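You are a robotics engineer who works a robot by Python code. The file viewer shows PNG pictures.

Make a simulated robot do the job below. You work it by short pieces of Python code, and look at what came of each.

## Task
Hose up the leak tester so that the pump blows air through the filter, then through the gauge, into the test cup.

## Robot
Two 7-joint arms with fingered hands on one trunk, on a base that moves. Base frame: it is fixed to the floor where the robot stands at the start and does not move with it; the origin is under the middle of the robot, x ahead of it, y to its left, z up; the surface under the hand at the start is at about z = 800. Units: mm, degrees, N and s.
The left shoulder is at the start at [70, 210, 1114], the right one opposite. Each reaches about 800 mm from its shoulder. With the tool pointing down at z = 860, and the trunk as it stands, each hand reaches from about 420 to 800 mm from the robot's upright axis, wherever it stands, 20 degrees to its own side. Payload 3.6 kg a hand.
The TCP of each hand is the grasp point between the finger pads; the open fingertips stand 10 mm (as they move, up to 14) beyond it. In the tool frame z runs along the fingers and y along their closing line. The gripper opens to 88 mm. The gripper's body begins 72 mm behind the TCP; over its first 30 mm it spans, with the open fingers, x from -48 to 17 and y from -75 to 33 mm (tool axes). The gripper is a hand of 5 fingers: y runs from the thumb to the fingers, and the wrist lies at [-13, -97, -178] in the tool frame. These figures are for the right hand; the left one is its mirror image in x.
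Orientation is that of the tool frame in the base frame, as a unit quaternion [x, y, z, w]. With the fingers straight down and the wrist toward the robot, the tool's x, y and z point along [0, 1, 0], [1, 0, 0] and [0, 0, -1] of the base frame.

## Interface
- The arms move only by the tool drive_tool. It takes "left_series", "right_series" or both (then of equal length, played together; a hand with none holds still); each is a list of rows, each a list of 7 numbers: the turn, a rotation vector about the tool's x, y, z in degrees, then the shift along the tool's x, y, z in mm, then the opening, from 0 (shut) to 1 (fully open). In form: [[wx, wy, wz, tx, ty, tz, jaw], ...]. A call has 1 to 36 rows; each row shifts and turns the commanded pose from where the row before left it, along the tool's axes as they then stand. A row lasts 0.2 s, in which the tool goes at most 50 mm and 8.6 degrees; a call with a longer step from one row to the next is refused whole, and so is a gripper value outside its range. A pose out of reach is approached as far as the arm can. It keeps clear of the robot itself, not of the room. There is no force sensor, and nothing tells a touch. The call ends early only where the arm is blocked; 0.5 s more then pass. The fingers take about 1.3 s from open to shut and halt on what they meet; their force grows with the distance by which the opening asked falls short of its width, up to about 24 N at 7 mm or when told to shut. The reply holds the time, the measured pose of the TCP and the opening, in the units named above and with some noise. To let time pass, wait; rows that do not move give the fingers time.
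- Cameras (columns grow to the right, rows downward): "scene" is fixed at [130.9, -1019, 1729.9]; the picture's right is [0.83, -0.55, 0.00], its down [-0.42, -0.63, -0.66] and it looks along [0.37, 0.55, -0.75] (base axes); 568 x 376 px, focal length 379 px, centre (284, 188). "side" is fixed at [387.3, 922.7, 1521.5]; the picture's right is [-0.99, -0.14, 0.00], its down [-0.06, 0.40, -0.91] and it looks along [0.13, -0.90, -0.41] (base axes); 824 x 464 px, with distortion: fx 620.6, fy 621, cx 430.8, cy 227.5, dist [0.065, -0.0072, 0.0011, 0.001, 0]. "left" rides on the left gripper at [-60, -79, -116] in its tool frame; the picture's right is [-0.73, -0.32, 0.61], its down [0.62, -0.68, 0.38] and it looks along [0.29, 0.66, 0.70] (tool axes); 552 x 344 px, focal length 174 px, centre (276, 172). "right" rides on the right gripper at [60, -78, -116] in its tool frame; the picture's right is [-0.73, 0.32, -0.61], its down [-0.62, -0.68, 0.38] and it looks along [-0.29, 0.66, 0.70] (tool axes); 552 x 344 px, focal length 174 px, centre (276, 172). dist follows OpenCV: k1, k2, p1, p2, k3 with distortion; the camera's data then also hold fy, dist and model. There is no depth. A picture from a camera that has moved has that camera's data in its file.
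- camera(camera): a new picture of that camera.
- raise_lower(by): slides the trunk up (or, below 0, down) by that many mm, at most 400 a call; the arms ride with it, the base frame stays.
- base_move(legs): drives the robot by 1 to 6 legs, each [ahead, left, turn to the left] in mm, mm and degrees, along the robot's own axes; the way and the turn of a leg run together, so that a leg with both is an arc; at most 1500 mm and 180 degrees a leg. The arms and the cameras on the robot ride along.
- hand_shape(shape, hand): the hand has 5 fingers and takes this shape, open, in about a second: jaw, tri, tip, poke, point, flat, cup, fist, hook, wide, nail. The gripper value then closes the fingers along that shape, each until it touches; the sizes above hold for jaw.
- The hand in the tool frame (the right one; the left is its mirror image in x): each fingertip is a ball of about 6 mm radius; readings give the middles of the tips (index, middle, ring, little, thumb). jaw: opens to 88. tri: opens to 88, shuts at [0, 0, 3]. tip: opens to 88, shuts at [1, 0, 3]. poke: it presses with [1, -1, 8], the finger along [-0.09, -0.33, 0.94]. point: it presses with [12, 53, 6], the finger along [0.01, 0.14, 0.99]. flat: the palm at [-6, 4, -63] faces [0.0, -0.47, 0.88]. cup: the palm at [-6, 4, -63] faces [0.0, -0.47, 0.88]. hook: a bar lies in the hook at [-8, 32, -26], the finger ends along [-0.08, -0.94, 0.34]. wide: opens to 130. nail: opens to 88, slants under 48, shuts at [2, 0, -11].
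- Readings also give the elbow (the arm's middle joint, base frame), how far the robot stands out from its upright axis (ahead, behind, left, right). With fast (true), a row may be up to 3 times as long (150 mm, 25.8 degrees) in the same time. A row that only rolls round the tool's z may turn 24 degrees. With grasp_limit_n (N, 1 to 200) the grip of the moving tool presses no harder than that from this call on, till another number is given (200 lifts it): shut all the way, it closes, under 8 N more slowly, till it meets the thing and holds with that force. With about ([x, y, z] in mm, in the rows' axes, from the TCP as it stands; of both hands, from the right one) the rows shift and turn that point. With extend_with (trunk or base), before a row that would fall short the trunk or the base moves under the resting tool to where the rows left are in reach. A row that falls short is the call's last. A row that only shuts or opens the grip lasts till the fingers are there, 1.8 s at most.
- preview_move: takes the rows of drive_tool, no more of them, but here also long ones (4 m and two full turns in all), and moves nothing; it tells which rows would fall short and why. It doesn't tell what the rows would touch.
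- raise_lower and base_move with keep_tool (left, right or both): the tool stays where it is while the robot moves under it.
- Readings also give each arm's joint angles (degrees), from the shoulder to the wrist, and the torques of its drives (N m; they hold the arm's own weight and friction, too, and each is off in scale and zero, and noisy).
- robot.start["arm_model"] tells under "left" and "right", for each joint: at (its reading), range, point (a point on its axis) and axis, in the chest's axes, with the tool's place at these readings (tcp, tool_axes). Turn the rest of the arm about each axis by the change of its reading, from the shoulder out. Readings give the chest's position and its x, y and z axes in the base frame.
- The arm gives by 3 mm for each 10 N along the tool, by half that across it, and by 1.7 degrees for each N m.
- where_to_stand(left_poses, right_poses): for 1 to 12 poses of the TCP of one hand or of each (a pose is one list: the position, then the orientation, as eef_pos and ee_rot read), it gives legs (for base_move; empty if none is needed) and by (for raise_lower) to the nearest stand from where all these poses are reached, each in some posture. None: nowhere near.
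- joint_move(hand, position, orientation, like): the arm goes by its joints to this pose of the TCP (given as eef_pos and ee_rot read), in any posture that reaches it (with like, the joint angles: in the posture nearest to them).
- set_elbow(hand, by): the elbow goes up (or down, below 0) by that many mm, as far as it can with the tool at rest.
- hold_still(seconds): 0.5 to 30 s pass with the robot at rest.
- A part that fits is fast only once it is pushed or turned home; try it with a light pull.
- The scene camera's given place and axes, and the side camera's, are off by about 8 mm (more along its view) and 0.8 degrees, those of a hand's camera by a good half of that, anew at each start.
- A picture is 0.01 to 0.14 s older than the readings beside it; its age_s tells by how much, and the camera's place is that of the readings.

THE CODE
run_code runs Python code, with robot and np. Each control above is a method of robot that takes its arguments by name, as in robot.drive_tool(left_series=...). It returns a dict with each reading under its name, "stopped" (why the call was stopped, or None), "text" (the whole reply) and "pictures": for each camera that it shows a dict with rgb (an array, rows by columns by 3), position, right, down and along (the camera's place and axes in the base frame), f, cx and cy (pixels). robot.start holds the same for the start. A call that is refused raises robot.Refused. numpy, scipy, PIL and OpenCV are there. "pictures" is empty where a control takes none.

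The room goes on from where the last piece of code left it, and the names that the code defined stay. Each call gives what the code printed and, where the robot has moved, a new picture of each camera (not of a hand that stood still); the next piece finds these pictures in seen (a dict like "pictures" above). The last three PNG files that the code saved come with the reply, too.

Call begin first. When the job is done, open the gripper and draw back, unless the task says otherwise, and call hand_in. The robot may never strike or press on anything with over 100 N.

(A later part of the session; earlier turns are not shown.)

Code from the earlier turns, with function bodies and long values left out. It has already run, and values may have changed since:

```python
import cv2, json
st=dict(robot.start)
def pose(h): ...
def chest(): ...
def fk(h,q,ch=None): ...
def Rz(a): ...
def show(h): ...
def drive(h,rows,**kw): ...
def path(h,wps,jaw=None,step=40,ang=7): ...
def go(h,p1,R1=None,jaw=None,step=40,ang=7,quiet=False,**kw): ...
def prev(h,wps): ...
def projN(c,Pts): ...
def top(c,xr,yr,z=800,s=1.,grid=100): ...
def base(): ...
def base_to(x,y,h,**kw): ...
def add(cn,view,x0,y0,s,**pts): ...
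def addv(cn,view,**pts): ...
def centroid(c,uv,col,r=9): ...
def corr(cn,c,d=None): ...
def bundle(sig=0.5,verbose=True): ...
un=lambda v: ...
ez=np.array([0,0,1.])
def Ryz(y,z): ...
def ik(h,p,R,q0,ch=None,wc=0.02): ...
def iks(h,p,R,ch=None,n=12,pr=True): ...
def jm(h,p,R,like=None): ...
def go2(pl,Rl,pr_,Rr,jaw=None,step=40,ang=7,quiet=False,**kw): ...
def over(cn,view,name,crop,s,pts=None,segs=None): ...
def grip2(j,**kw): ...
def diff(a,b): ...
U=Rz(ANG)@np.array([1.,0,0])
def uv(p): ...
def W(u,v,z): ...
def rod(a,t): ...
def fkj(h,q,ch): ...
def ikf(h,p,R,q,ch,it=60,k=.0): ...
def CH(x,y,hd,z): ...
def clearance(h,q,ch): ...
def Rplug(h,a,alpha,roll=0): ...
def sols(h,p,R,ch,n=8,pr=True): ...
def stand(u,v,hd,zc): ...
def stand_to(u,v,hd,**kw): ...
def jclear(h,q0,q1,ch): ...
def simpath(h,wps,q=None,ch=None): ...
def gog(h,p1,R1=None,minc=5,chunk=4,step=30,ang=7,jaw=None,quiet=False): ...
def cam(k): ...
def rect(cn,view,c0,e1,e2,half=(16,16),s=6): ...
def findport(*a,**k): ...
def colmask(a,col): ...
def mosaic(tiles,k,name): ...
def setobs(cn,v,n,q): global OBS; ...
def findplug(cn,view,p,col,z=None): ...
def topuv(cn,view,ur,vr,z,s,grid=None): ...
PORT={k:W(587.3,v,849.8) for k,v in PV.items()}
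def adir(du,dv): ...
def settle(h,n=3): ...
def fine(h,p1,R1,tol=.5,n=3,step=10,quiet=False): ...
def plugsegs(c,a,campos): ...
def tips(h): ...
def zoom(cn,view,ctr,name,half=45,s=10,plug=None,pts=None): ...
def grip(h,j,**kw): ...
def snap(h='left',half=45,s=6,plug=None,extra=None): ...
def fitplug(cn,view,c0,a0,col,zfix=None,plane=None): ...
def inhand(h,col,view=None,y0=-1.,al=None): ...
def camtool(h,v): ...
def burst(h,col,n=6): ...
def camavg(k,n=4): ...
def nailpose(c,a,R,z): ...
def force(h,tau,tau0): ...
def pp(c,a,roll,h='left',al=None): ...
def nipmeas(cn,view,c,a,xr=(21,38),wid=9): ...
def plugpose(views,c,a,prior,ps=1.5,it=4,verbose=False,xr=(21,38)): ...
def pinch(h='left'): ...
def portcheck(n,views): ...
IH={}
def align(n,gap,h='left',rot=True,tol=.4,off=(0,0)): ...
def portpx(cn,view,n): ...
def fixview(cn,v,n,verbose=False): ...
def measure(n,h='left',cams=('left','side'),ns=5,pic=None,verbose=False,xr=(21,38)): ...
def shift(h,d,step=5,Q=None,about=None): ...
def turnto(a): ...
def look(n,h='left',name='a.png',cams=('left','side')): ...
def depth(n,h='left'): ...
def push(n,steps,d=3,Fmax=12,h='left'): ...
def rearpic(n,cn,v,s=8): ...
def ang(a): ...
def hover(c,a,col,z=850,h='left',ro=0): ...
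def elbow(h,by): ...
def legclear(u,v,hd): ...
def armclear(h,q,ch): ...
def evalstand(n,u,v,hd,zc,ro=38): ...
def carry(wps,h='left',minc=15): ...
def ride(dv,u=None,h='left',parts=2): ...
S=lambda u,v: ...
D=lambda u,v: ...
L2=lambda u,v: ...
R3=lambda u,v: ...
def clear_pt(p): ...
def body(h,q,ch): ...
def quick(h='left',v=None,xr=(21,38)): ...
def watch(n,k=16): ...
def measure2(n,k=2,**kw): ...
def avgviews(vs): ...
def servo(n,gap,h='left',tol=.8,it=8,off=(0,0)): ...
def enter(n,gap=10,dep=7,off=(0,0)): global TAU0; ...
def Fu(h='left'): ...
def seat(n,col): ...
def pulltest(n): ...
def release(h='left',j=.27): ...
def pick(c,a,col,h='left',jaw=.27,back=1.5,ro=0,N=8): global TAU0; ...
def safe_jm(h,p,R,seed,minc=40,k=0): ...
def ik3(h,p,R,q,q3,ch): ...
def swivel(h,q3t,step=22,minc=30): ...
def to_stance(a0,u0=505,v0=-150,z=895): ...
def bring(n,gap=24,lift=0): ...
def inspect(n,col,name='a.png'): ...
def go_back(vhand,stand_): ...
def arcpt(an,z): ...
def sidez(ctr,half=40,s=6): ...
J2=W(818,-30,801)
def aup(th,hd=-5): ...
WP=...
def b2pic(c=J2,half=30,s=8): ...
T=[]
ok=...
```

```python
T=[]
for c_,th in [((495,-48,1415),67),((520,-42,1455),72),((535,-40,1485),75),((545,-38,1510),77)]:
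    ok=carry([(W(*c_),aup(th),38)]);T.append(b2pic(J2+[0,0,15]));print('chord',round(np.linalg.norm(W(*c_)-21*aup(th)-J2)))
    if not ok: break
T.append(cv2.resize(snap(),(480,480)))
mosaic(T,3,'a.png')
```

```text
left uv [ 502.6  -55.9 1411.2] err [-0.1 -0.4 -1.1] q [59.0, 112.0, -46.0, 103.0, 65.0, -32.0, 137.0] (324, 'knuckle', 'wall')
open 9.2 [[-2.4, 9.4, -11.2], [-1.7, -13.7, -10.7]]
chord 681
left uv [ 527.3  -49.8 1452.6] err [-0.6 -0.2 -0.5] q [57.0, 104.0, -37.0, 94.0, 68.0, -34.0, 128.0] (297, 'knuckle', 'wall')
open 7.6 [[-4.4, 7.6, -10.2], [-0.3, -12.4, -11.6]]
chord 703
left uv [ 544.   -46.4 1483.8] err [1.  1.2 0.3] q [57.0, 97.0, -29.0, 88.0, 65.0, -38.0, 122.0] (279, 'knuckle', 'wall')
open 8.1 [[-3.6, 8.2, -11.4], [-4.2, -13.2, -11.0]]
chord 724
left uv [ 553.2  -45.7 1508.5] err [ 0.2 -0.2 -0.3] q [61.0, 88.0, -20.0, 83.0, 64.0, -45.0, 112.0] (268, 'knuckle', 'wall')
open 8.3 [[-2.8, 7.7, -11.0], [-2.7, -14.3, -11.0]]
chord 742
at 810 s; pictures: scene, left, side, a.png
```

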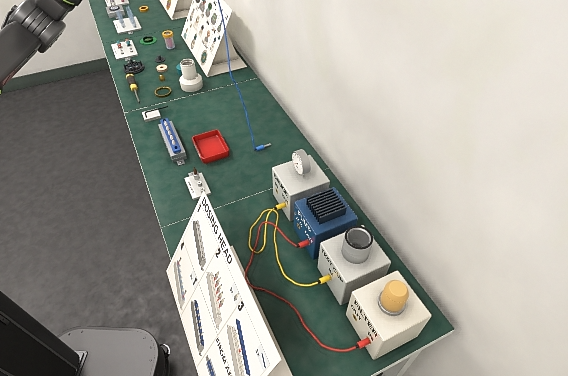

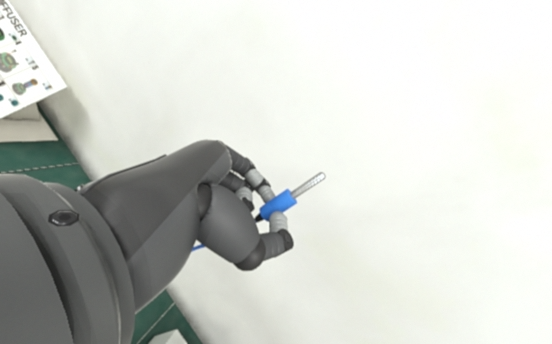

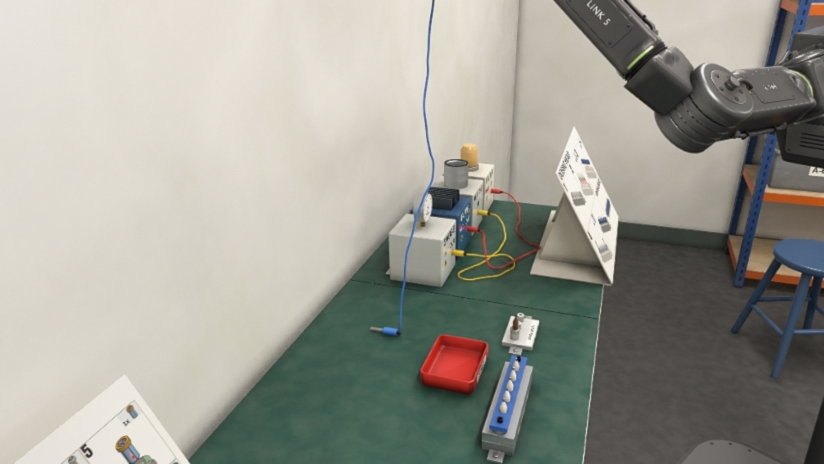

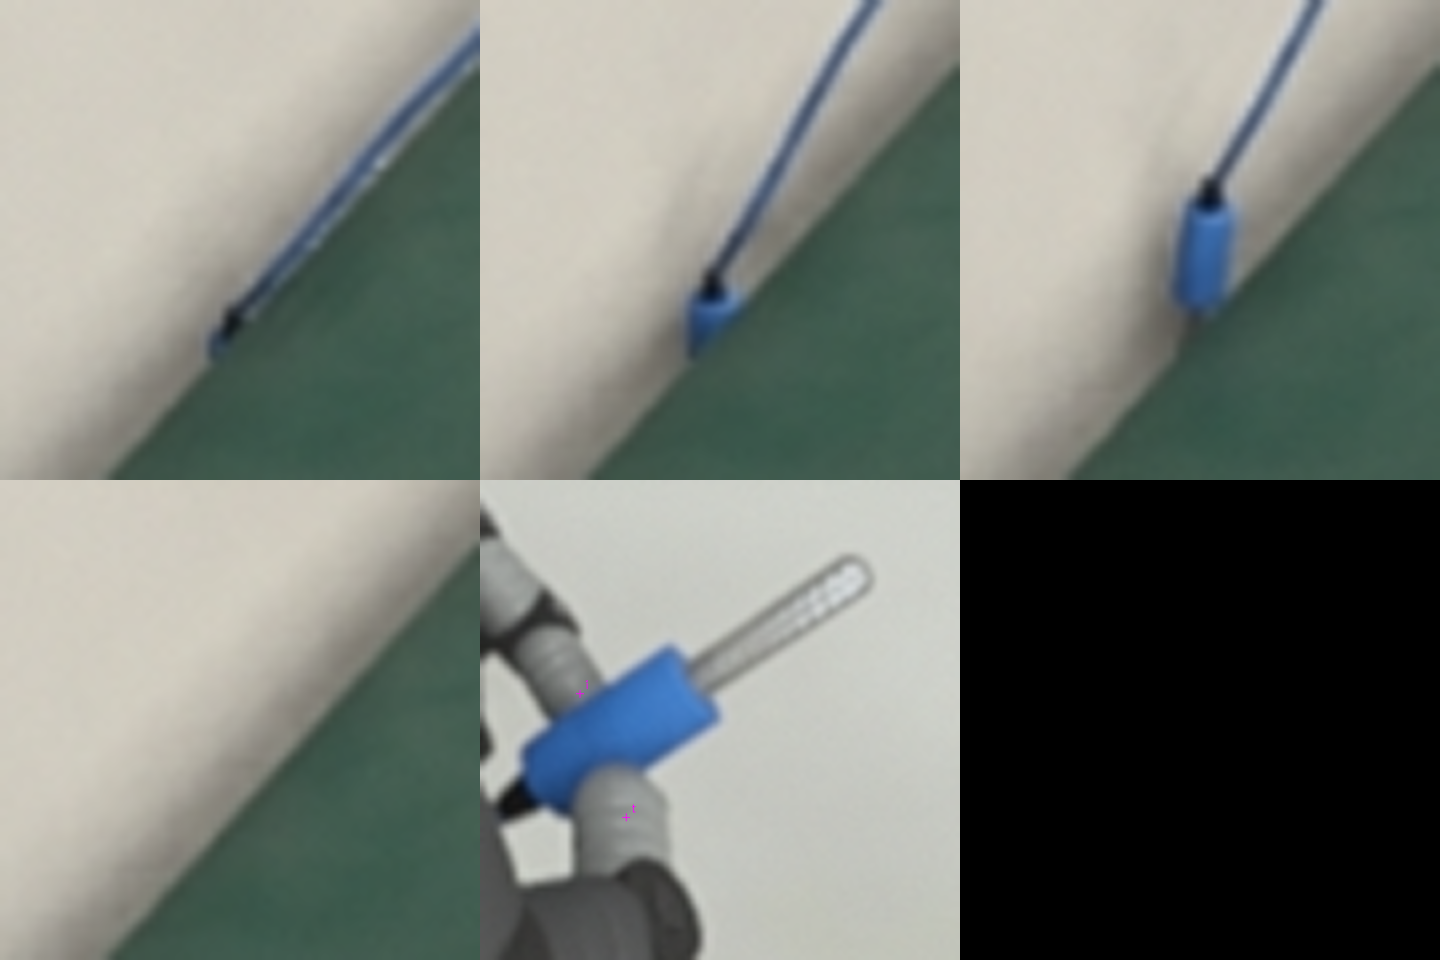

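```python
T=[]
def sidew(): 
    v=cam('side');return cv2.resize(np.ascontiguousarray(v['rgb'][180:420,300:560]),None,fx=2.4,fy=2.4,interpolation=cv2.INTER_CUBIC)
for c_,th in [((530,-85,1440),70),((510,-150,1330),57),((495,-210,1200),40)]:
    ok=carry([(W(*c_),aup(th),38)]);T.append(sidew())
    if not ok: break
mosaic(T,3,'a.png')
```

```text
left uv [ 538.1  -91.  1438.3] err [0.3 1.5 0.5] q [54.0, 99.0, -32.0, 97.0, 57.0, -40.0, 136.0] (287, 'knuckle', 'wall')
open 8.8 [[-2.8, 7.7, -11.0], [-2.5, -14.3, -11.6]]
left uv [ 516.8 -159.9 1325.4] err [-0.4 -2.4 -0.5] q [50.0, 98.0, -38.0, 111.0, 51.0, -50.0, 151.0] (315, 'knuckle', 'wall')
open 8.8 [[-2.8, 7.7, -11.0], [-2.5, -14.3, -11.6]]
left uv [ 501.4 -217.7 1194.9] err [ 0.7 -0.3  1.1] q [44.0, 86.0, -42.0, 113.0, 49.0, -62.0, 155.0] (248, 'knuckle', 'card')
open 8.8 [[-2.8, 7.7, -11.0], [-2.5, -14.3, -11.6]]
at 823 s; pictures: scene, left, side, a.png
```

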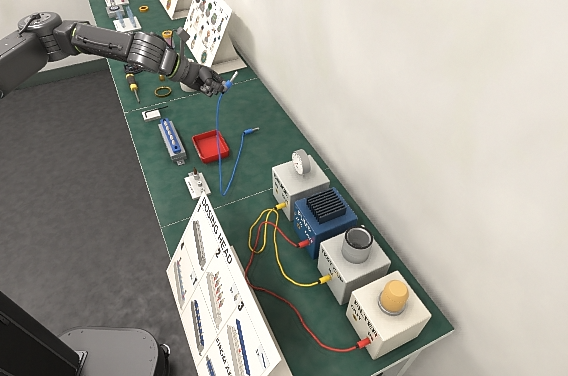

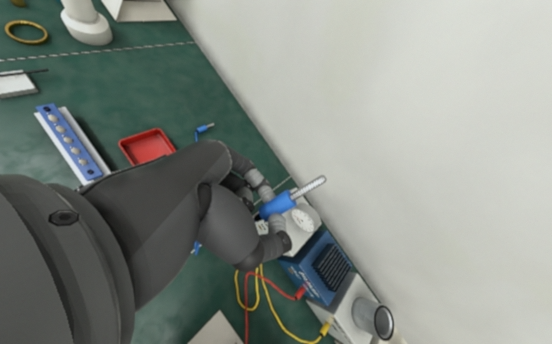

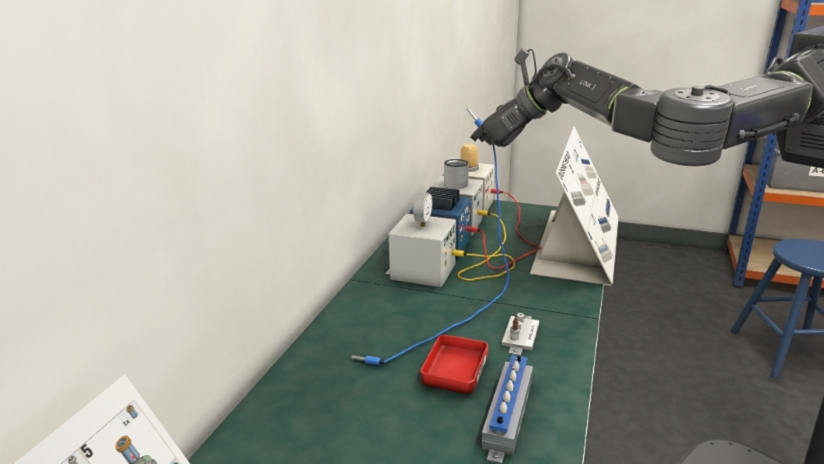

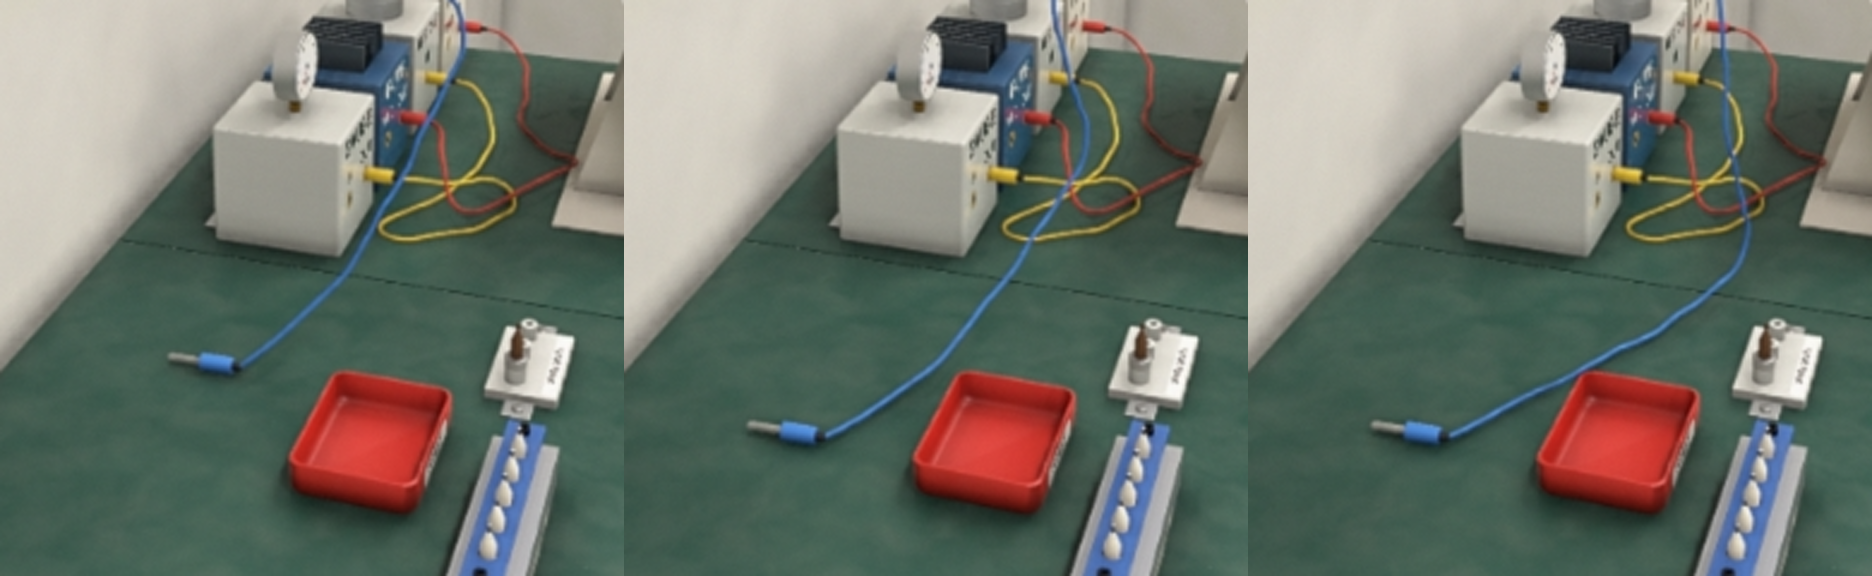

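```python
T=[]
stand_to(-175,-460,-35,keep_tool='left');print(np.round(st['left_joint angles']))
ok=carry([(W(495,-285,1090),aup(24),38)]);T.append(sidew())
if ok:
    stand_to(-120,-570,-40,keep_tool='left');print(np.round(st['left_joint angles']),uv(np.array(st['left_elbow'])))
    ok=carry([(W(505,-320,990),aup(10),38)]);T.append(sidew())
if ok:
    ok=carry([(W(515,-300,915),aup(0),40)]);T.append(sidew())
mosaic(T,3,'a.png')
```

```text
base [-242.  -433.9  -44.2] None
stand [-172.4 -466.     0. ] -35.4
[ 44. 121. -63. 115.  62. -29. 155.]
left uv [ 497.7 -293.3 1082. ] err [-1.  -1.2 -0.4] q [38.0, 102.0, -58.0, 111.0, 62.0, -46.0, 156.0] (145, 'palm', 'card')
open 8.8 [[-2.8, 7.7, -11.0], [-2.5, -14.3, -11.6]]
base [-207.8 -540.1  -48.2] None
stand [-122.2 -565.6    0. ] -39.4
[ 36. 126. -80. 114.  70. -18. 148.] [ 169.1 -187.4 1433.9]
left uv [ 507.  -324.8  979.4] err [ 0.3  2.2 -2.2] q [30.0, 108.0, -75.0, 103.0, 80.0, -28.0, 141.0] (101, 'flange', 'card')
open 8.8 [[-2.8, 7.7, -11.0], [-2.5, -14.3, -11.6]]
left uv [ 515.7 -309.1  908.9] err [ 0.5 -2.   2.4] q [29.0, 95.0, -78.0, 83.0, 104.0, -33.0, 115.0] (85, 'palm', 'box')
open 8.8 [[-2.8, 7.7, -11.0], [-2.5, -14.3, -11.6]]
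at 840 s; pictures: scene, right, left, side, a.png
```

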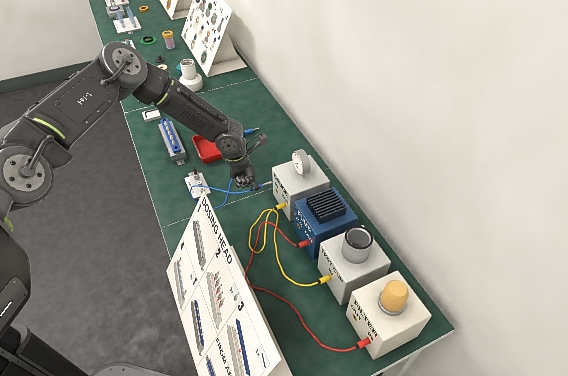

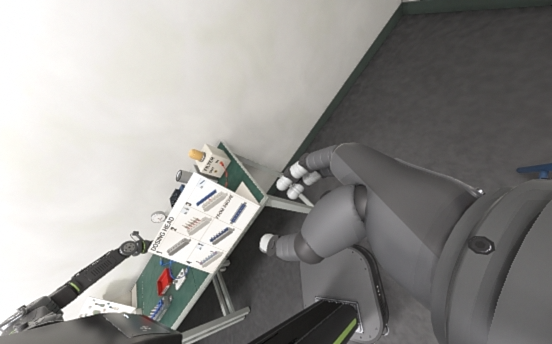

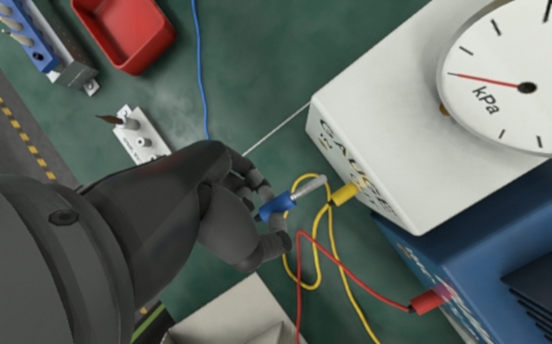

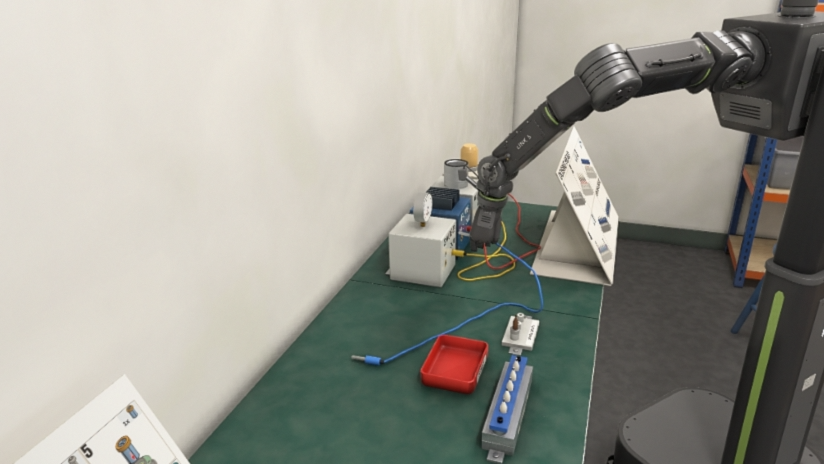

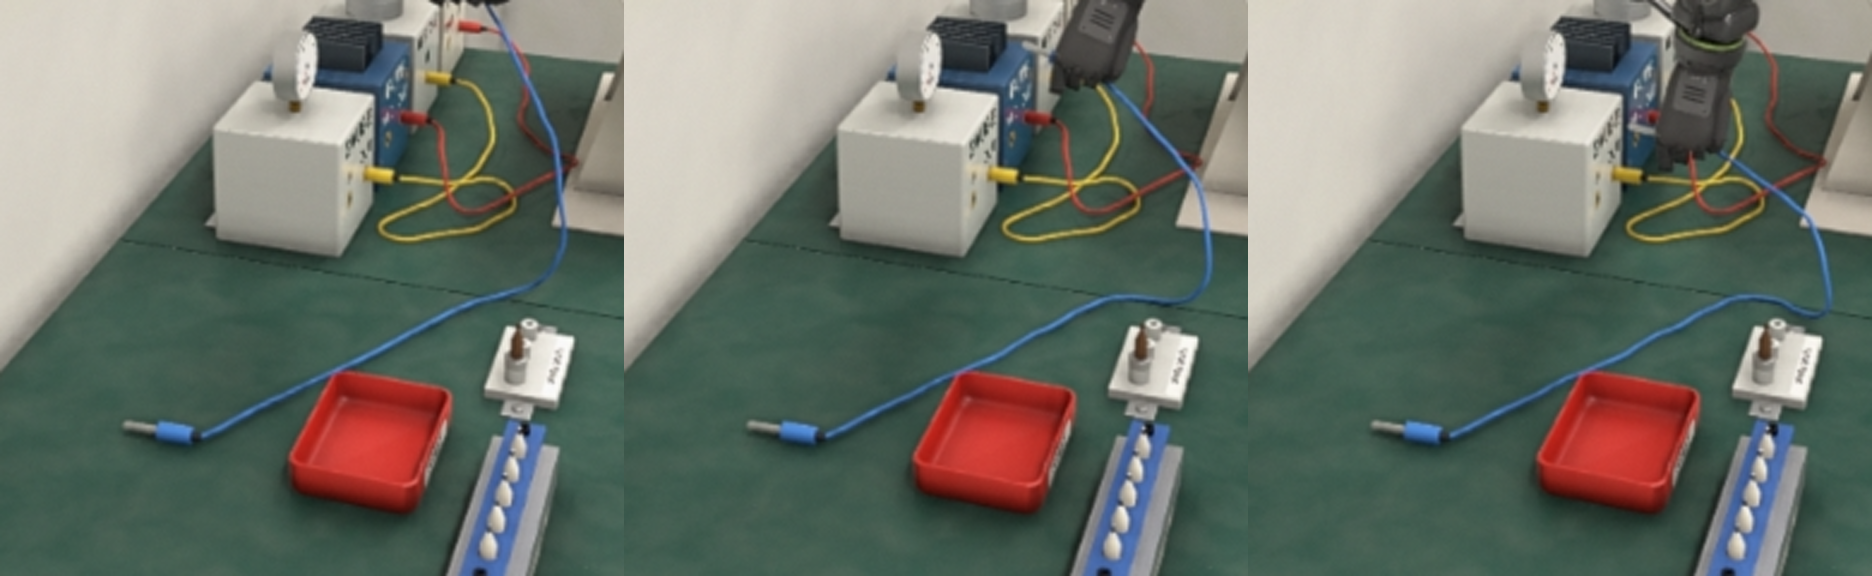

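```python
s=camavg('side');sc=camavg('scene');rv=cam('right')
ctr=W(400,-170,840)
a1,o1=zoom('side',s,ctr,None,60,7);a2_,o2=zoom('scene',sc,ctr,None,50,8.4);print(o1,o2)
mosaic([a1,cv2.resize(a2_,(840,840))],2,'a.png')
```

```text
(455, 243, 7) (157, 137, 8.4)
at 840 s; pictures: a.png
```

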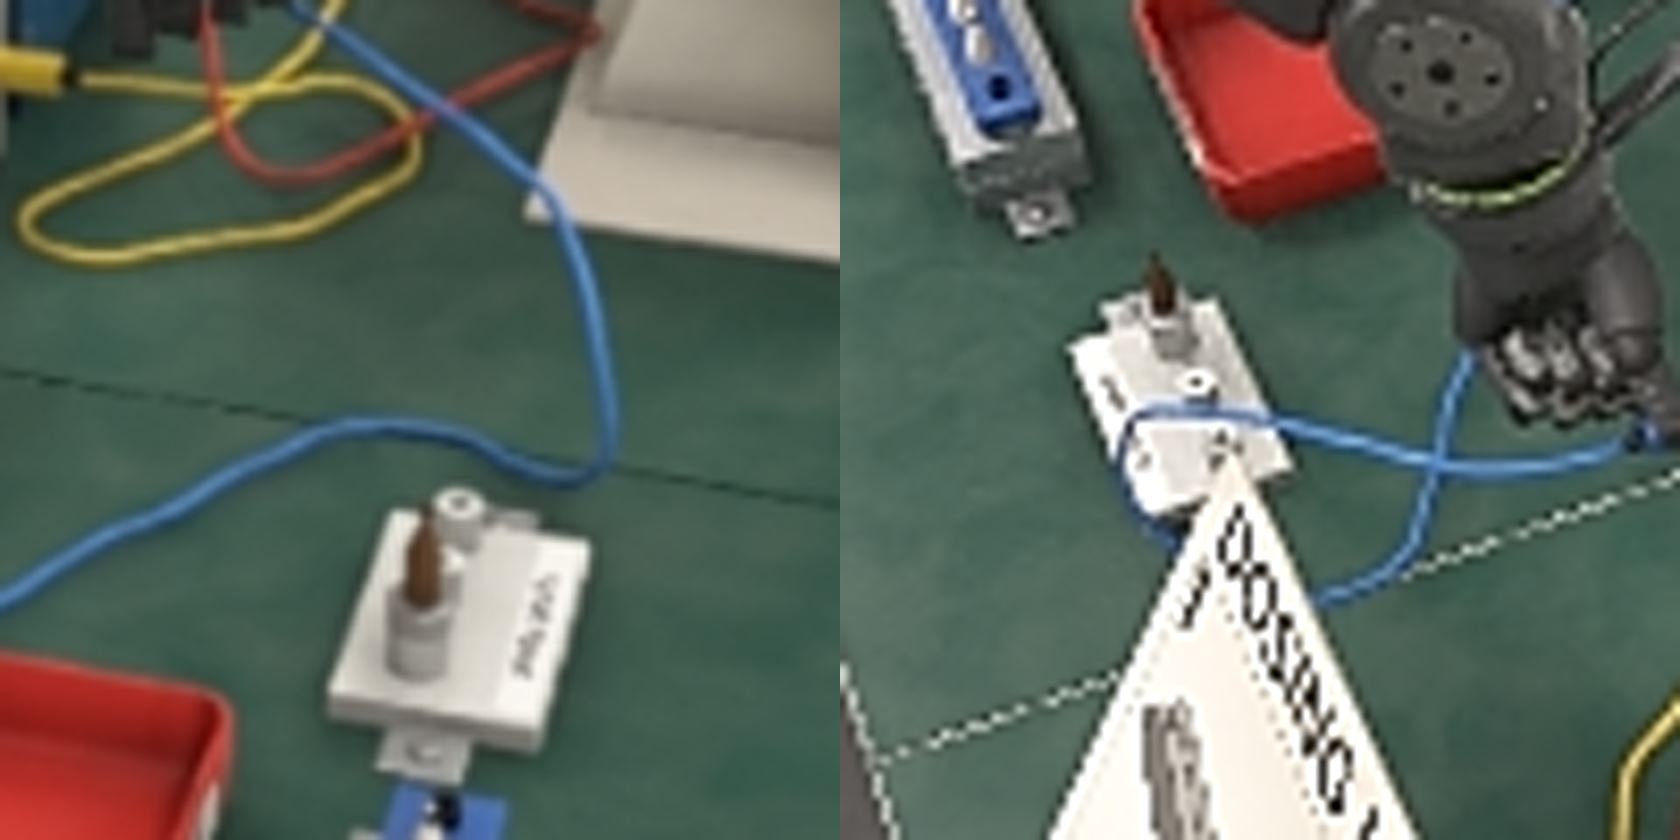

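```python
n='gIN'
grip('left',0.,grasp_limit_n=7)
carry([(PORT[n]-68*U,U,42)],minc=10)
c,a=measure2(n,2,verbose=True,pic='a.png')
```

```text
left uv [ 520.1 -291.3  841.4] err [-0.   1.5 -0.2] q [26.0, 84.0, -80.0, 68.0, 115.0, -28.0, 107.0] (46, 'knuckle', 'table')
open 8.6 [[-2.8, 7.7, -11.0], [-1.9, -13.8, -11.4]]
  port px left [2.67, 0.49]
  views [('left', 4, np.float64(6.4), True), ('side', 6, np.float64(7.0), False)] cost 0.8
 tip-port [-20.4  -1.8   4.7] angles [-2.8  1.8] in hand c [-6.4 -2.5 -9.8] tip [-49.3  -5.   -0.2] open 8.6 nv 2
  port px left [2.65, 0.39]
  views [('left', 4, np.float64(6.3), True), ('side', 6, np.float64(6.7), False)] cost 0.7
 tip-port [-20.4  -1.9   4.4] angles [-3.2  0.7] in hand c [ -6.5  -2.6 -10.1] tip [-49.2  -4.8   0.2] open 8.6 nv 2
at 844 s; pictures: scene, left, side, a.png
```

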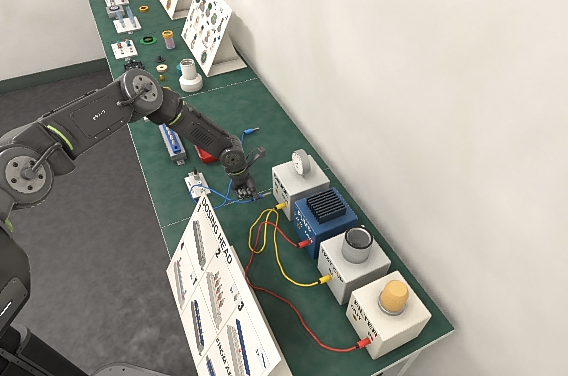

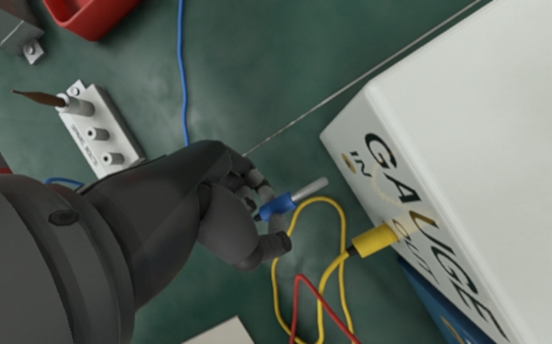

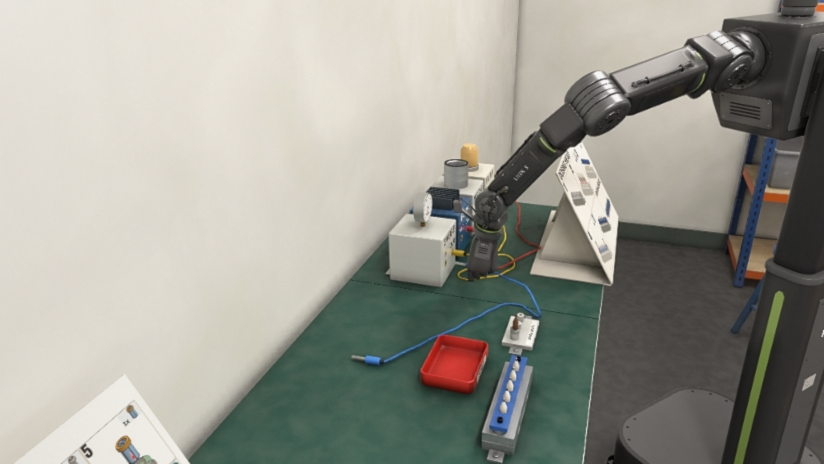

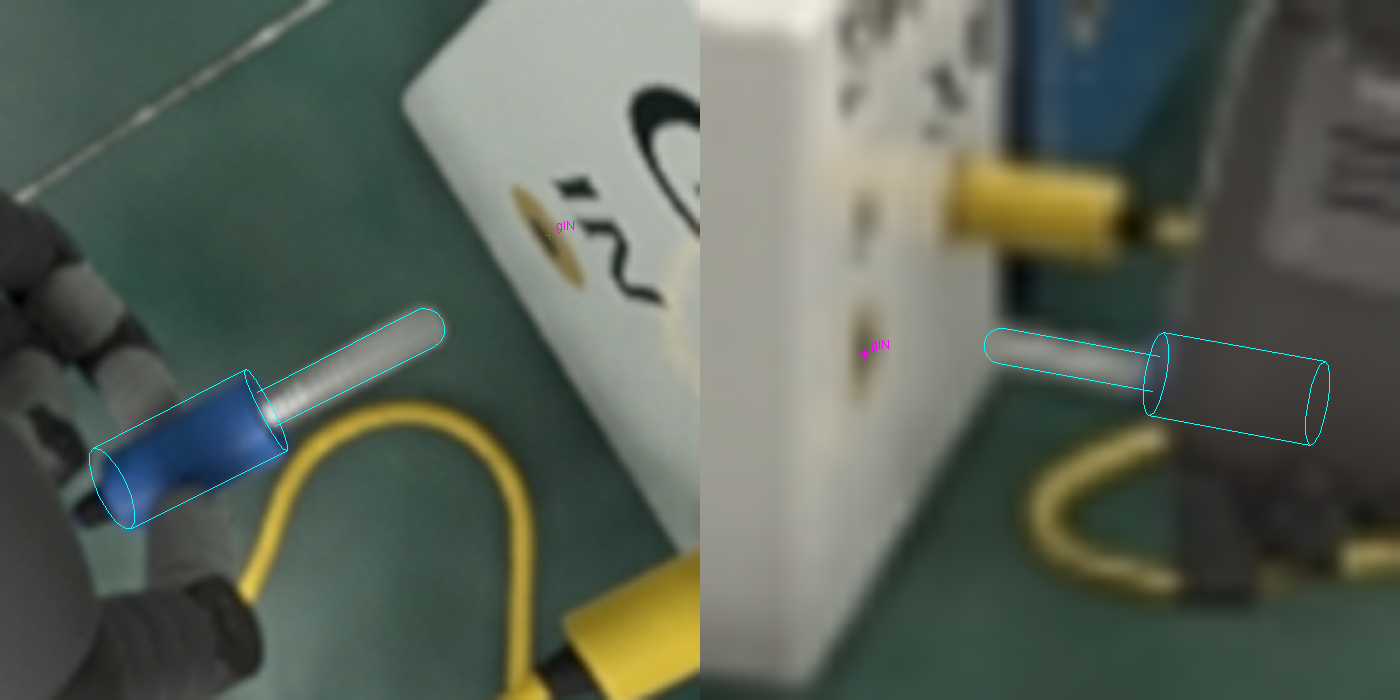

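```python
p,R=pose('left');a=R@IH['a'];R1=turnto(a)@R
p1=PORT[n]+37*U-R1@(IH['c']+44*IH['a']);o=simpath('left',[(p1,R1)]);print(o)
print([(n_,uv(c_).round(),round(min(clear_pt(c_).values())-r_)) for n_,c_,r_ in body('left',o['q'],chest()) if n_ in('cam','palm','flange')])
align(n,20)
c,a=measure2(n,1,verbose=True,pic='b.png')
```

```text
{'q': [31.0, 74.0, -76.0, 47.0, 116.0, -40.0, 100.0], 'clear': (11, 'palm', 'box'), 'margin': 41, 'err': np.float64(0.1)}
[('flange', array([ 536., -253.,  977.]), 36), ('cam', array([ 614., -262., 1003.]), 16), ('palm', array([ 544., -251.,  914.]), 12)]
left at [ 520.  -290.8  839.4] err [ 0.8  0.4 -0.4] 0.23 it 2 q [26.0, 84.0, -80.0, 69.0, 112.0, -28.0, 112.0] (45, 'knuckle', 'table')
  port px left [2.26, -0.45]
  views [('left', 6, np.float64(6.2), True), ('side', 6, np.float64(6.9), False)] cost 0.7
 tip-port [-21.3   1.3   2.2] angles [1.5 0.8] in hand c [-6.3 -3.5 -9.5] tip [-49.4  -5.1  -0.5] open 8.6 nv 2
at 849 s; pictures: scene, left, side, b.png
```

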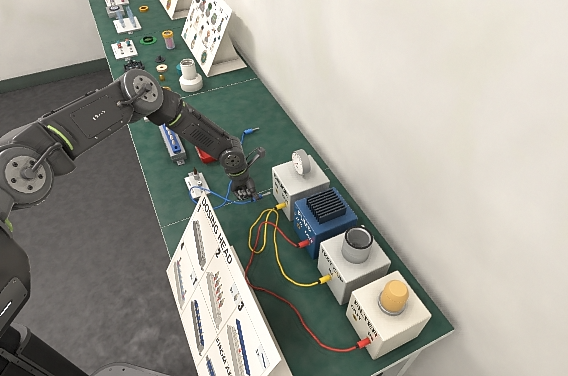

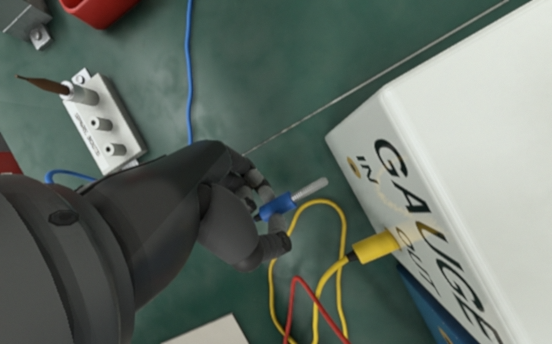

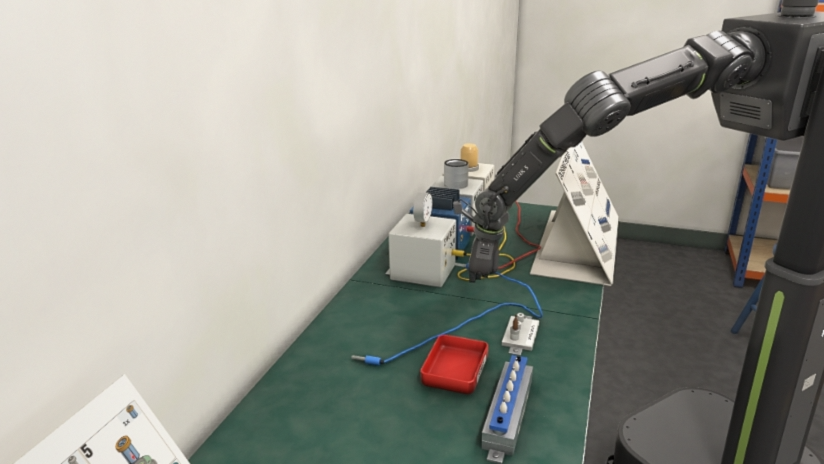

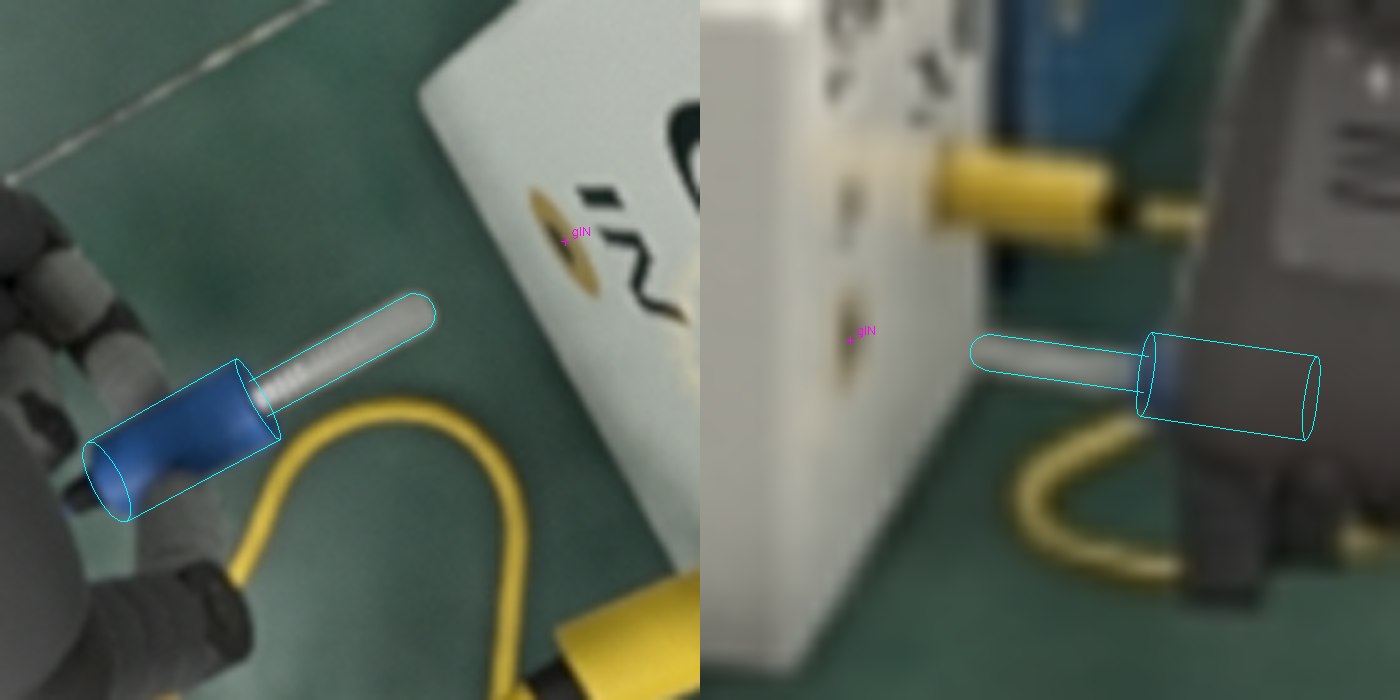

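```python
align(n,19)
c,a=measure2(n,1,verbose=True)
print(enter(n))
```

```text
left at [ 518.5 -291.6  840.2] err [-1.5 -1.6  0.6] 0.56 it 2 q [26.0, 84.0, -80.0, 68.0, 113.0, -30.0, 110.0] (46, 'knuckle', 'table')
  port px left [1.83, -0.56]
  views [('left', 6, np.float64(6.3), True), ('side', 6, np.float64(6.9), False)] cost 0.4
 tip-port [-21.4  -0.    1.2] angles [-0.6 -0.7] in hand c [-6.4 -3.7 -9.9] tip [-49.3  -5.4  -0.3] open 8.5 nv 2
  servo [-11.4   0.1   1.1] est [-11.4   0.1   1.1] [-0.3 -0.9]
  servo [-0.  -1.  -0.8] est [-0.  -0.7 -0.4] [-0.6 -0.8]
  servo [ 0.1 -0.8 -0.7] est [ 0.  -0.6 -0.3] [-0.4 -0.9]
 rigid tip-port [8.  0.5 0.1] open 8.5 [[-2.8, 7.7, -11.0], [-1.9, -13.8, -11.4]] F [ 0.5 -0.1 -1.3] q [28.0, 80.0, -78.0, 58.0, 115.0, -36.0, 104.0]
True
at 856 s; pictures: scene, left, side, a.png
```

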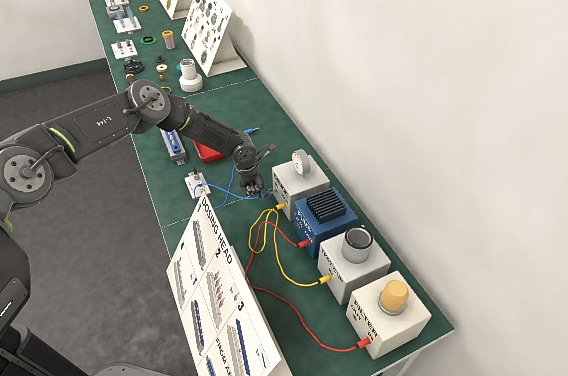

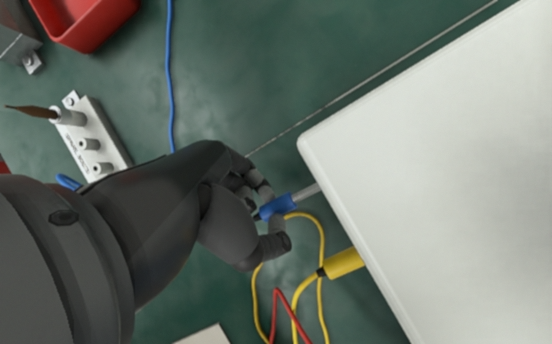

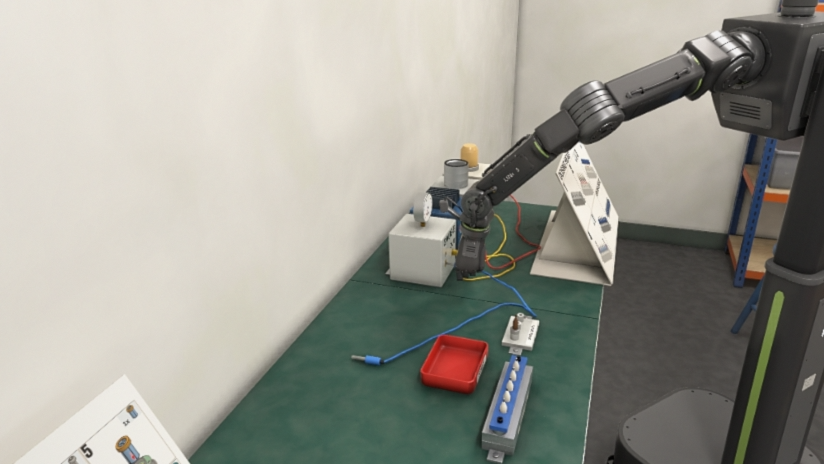

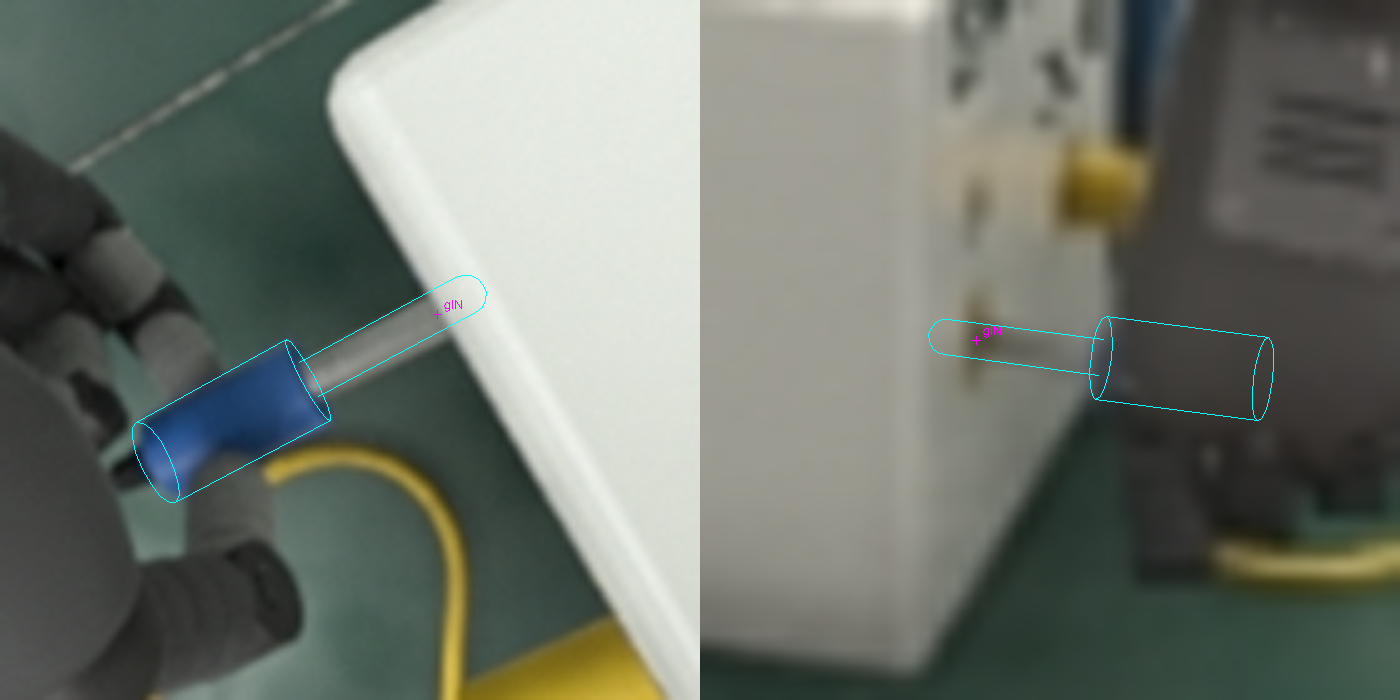

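```python
seat(n,'b')
```

```text
[12.2 -0.5 -0.3] F [ 0.4 -0.2  0.9] open 8.6 [[-2.8, 7.7, -11.0], [-1.9, -13.8, -11.4]]
   [13.9  0.  -0. ] F [2.2 0.1 0.4] open 8.8 [[-2.8, 7.7, -11.0], [-1.9, -13.8, -11.4]]
   [15.3  0.6  0.7] F [4.7 1.  1.6] open 7.9 [[-4.4, 6.7, -10.8], [-2.5, -13.1, -10.6]]
   [19.7 -1.6 -0.5] F [3.6 0.8 1. ] open 7.9 [[-4.4, 6.7, -10.8], [-2.5, -13.1, -10.6]]
   [21.2 -1.8 -0.3] F [5.3 1.2 0.3] open 7.5 [[-2.6, 6.8, -11.1], [-2.5, -13.1, -10.6]]
   [23.2 -1.6 -1.2] F [6.6 2.  2.1] open 7.4 [[-2.6, 6.8, -11.1], [-2.5, -13.1, -10.6]]
   [26.  -2.2  0.6] F [5.8 1.5 2.1] open 7.4 [[-2.6, 6.8, -11.1], [-1.2, -13.2, -12.3]]
   [26.1 -1.7  1.1] F [7.3 2.1 1. ] open 7.3 [[-2.6, 6.8, -11.1], [-1.2, -13.2, -12.3]]
   [29.4 -1.2 -0.5] F [6.  1.5 1.7] open 7.3 [[-2.6, 6.8, -11.1], [-1.2, -13.2, -12.3]]
   [32.4 -1.8  0.7] F [5.7 1.3 1.9] open 7.4 [[-2.6, 6.8, -11.1], [-2.5, -12.9, -11.8]]
   [33.6 -1.6  0.3] F [5.7 0.7 2.1] open 7.4 [[-2.6, 6.8, -11.1], [-2.5, -12.9, -11.8]]
   [33.9 -1.7  0. ] F [7.9 0.8 1.4] open 7.4 [[-2.6, 6.8, -11.1], [-2.5, -12.9, -11.8]]
   [34.8 -1.1  0.2] F [10.1  1.7  3.1] open 7.4 [[-2.6, 6.8, -11.1], [-2.5, -12.9, -11.8]]
   [36.9 -0.8  0.2] F [8.9 2.8 1.5] open 6.9 [[-2.6, 6.8, -11.1], [0.7, -12.3, -11.9]]
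   [39.1 -0.9 -0.1] F [10.7  2.8  1.1] open 6.9 [[-2.6, 6.8, -11.1], [1.7, -11.8, -12.2]]
clear (9, 'palm', 'box')
at 874 s; pictures: scene, right, left, side, b.png
```

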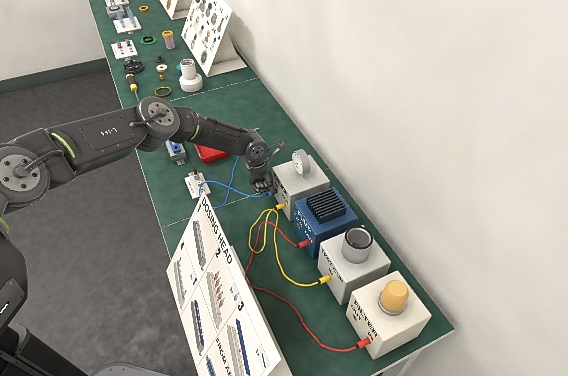

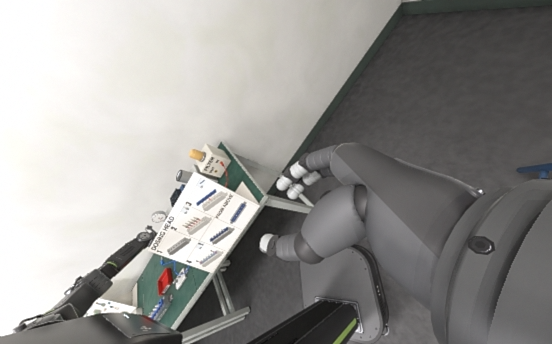

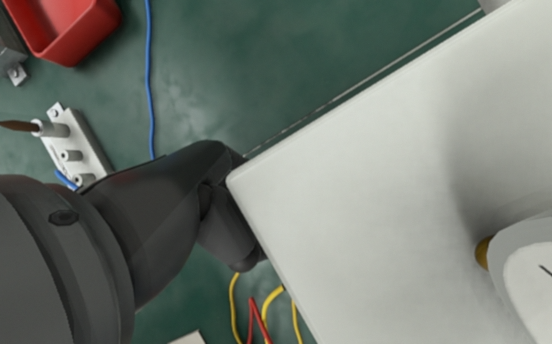

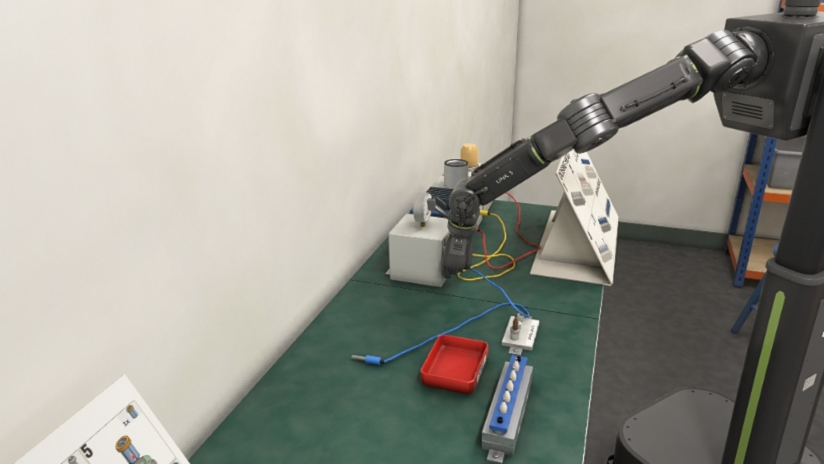

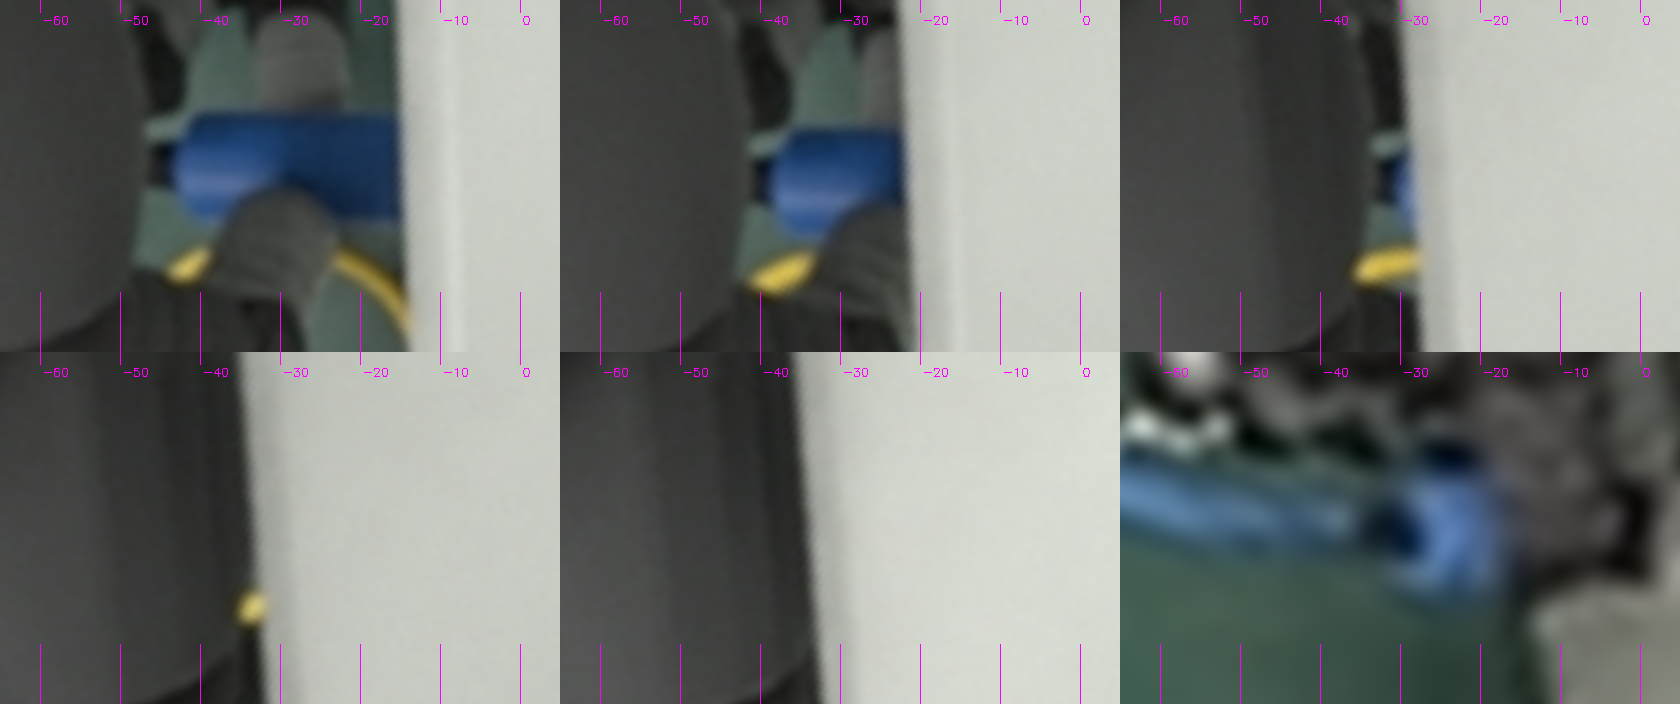

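```python
push(n,1,d=1.2,Fmax=99)
pulltest(n)
release()
inspect(n,'b')
```

```text
[40.9 -1.4  0.8] F [11.7  2.9  1.4] open 6.8 [[-2.6, 6.8, -11.1], [3.1, -12.6, -12.9]]
   [40.3 -1.8  0.7] F [7.4 1.4 0.1] open 6.8 [[-2.6, 6.8, -11.1], [3.1, -12.6, -12.9]]
   [38.8 -1.5 -0.7] F [ 3.9  1.2 -1. ] open 6.9 [[-2.6, 6.8, -11.1], [2.1, -11.9, -11.7]]
   [37.5 -1.3  0.4] F [ 1.7  1.2 -0.1] open 6.8 [[-2.6, 6.8, -11.1], [0.2, -12.1, -11.6]]
   [36.1 -0.6 -0.9] F [-0.8  0.1 -2.4] open 6.4 [[-2.6, 6.8, -11.1], [0.8, -12.5, -12.2]]
   [35.6 -0.5 -0.8] F [-3.5 -0.4 -2.7] open 5.5 [[-2.6, 6.8, -11.1], [0.8, -12.5, -12.2]]
[ 522.5 -266.1  885.3] [ 24.  91. -77.  72. 117. -33. 106.] (72, 'palm', 'box')
at 886 s; pictures: scene, right, left, side, a.png
```

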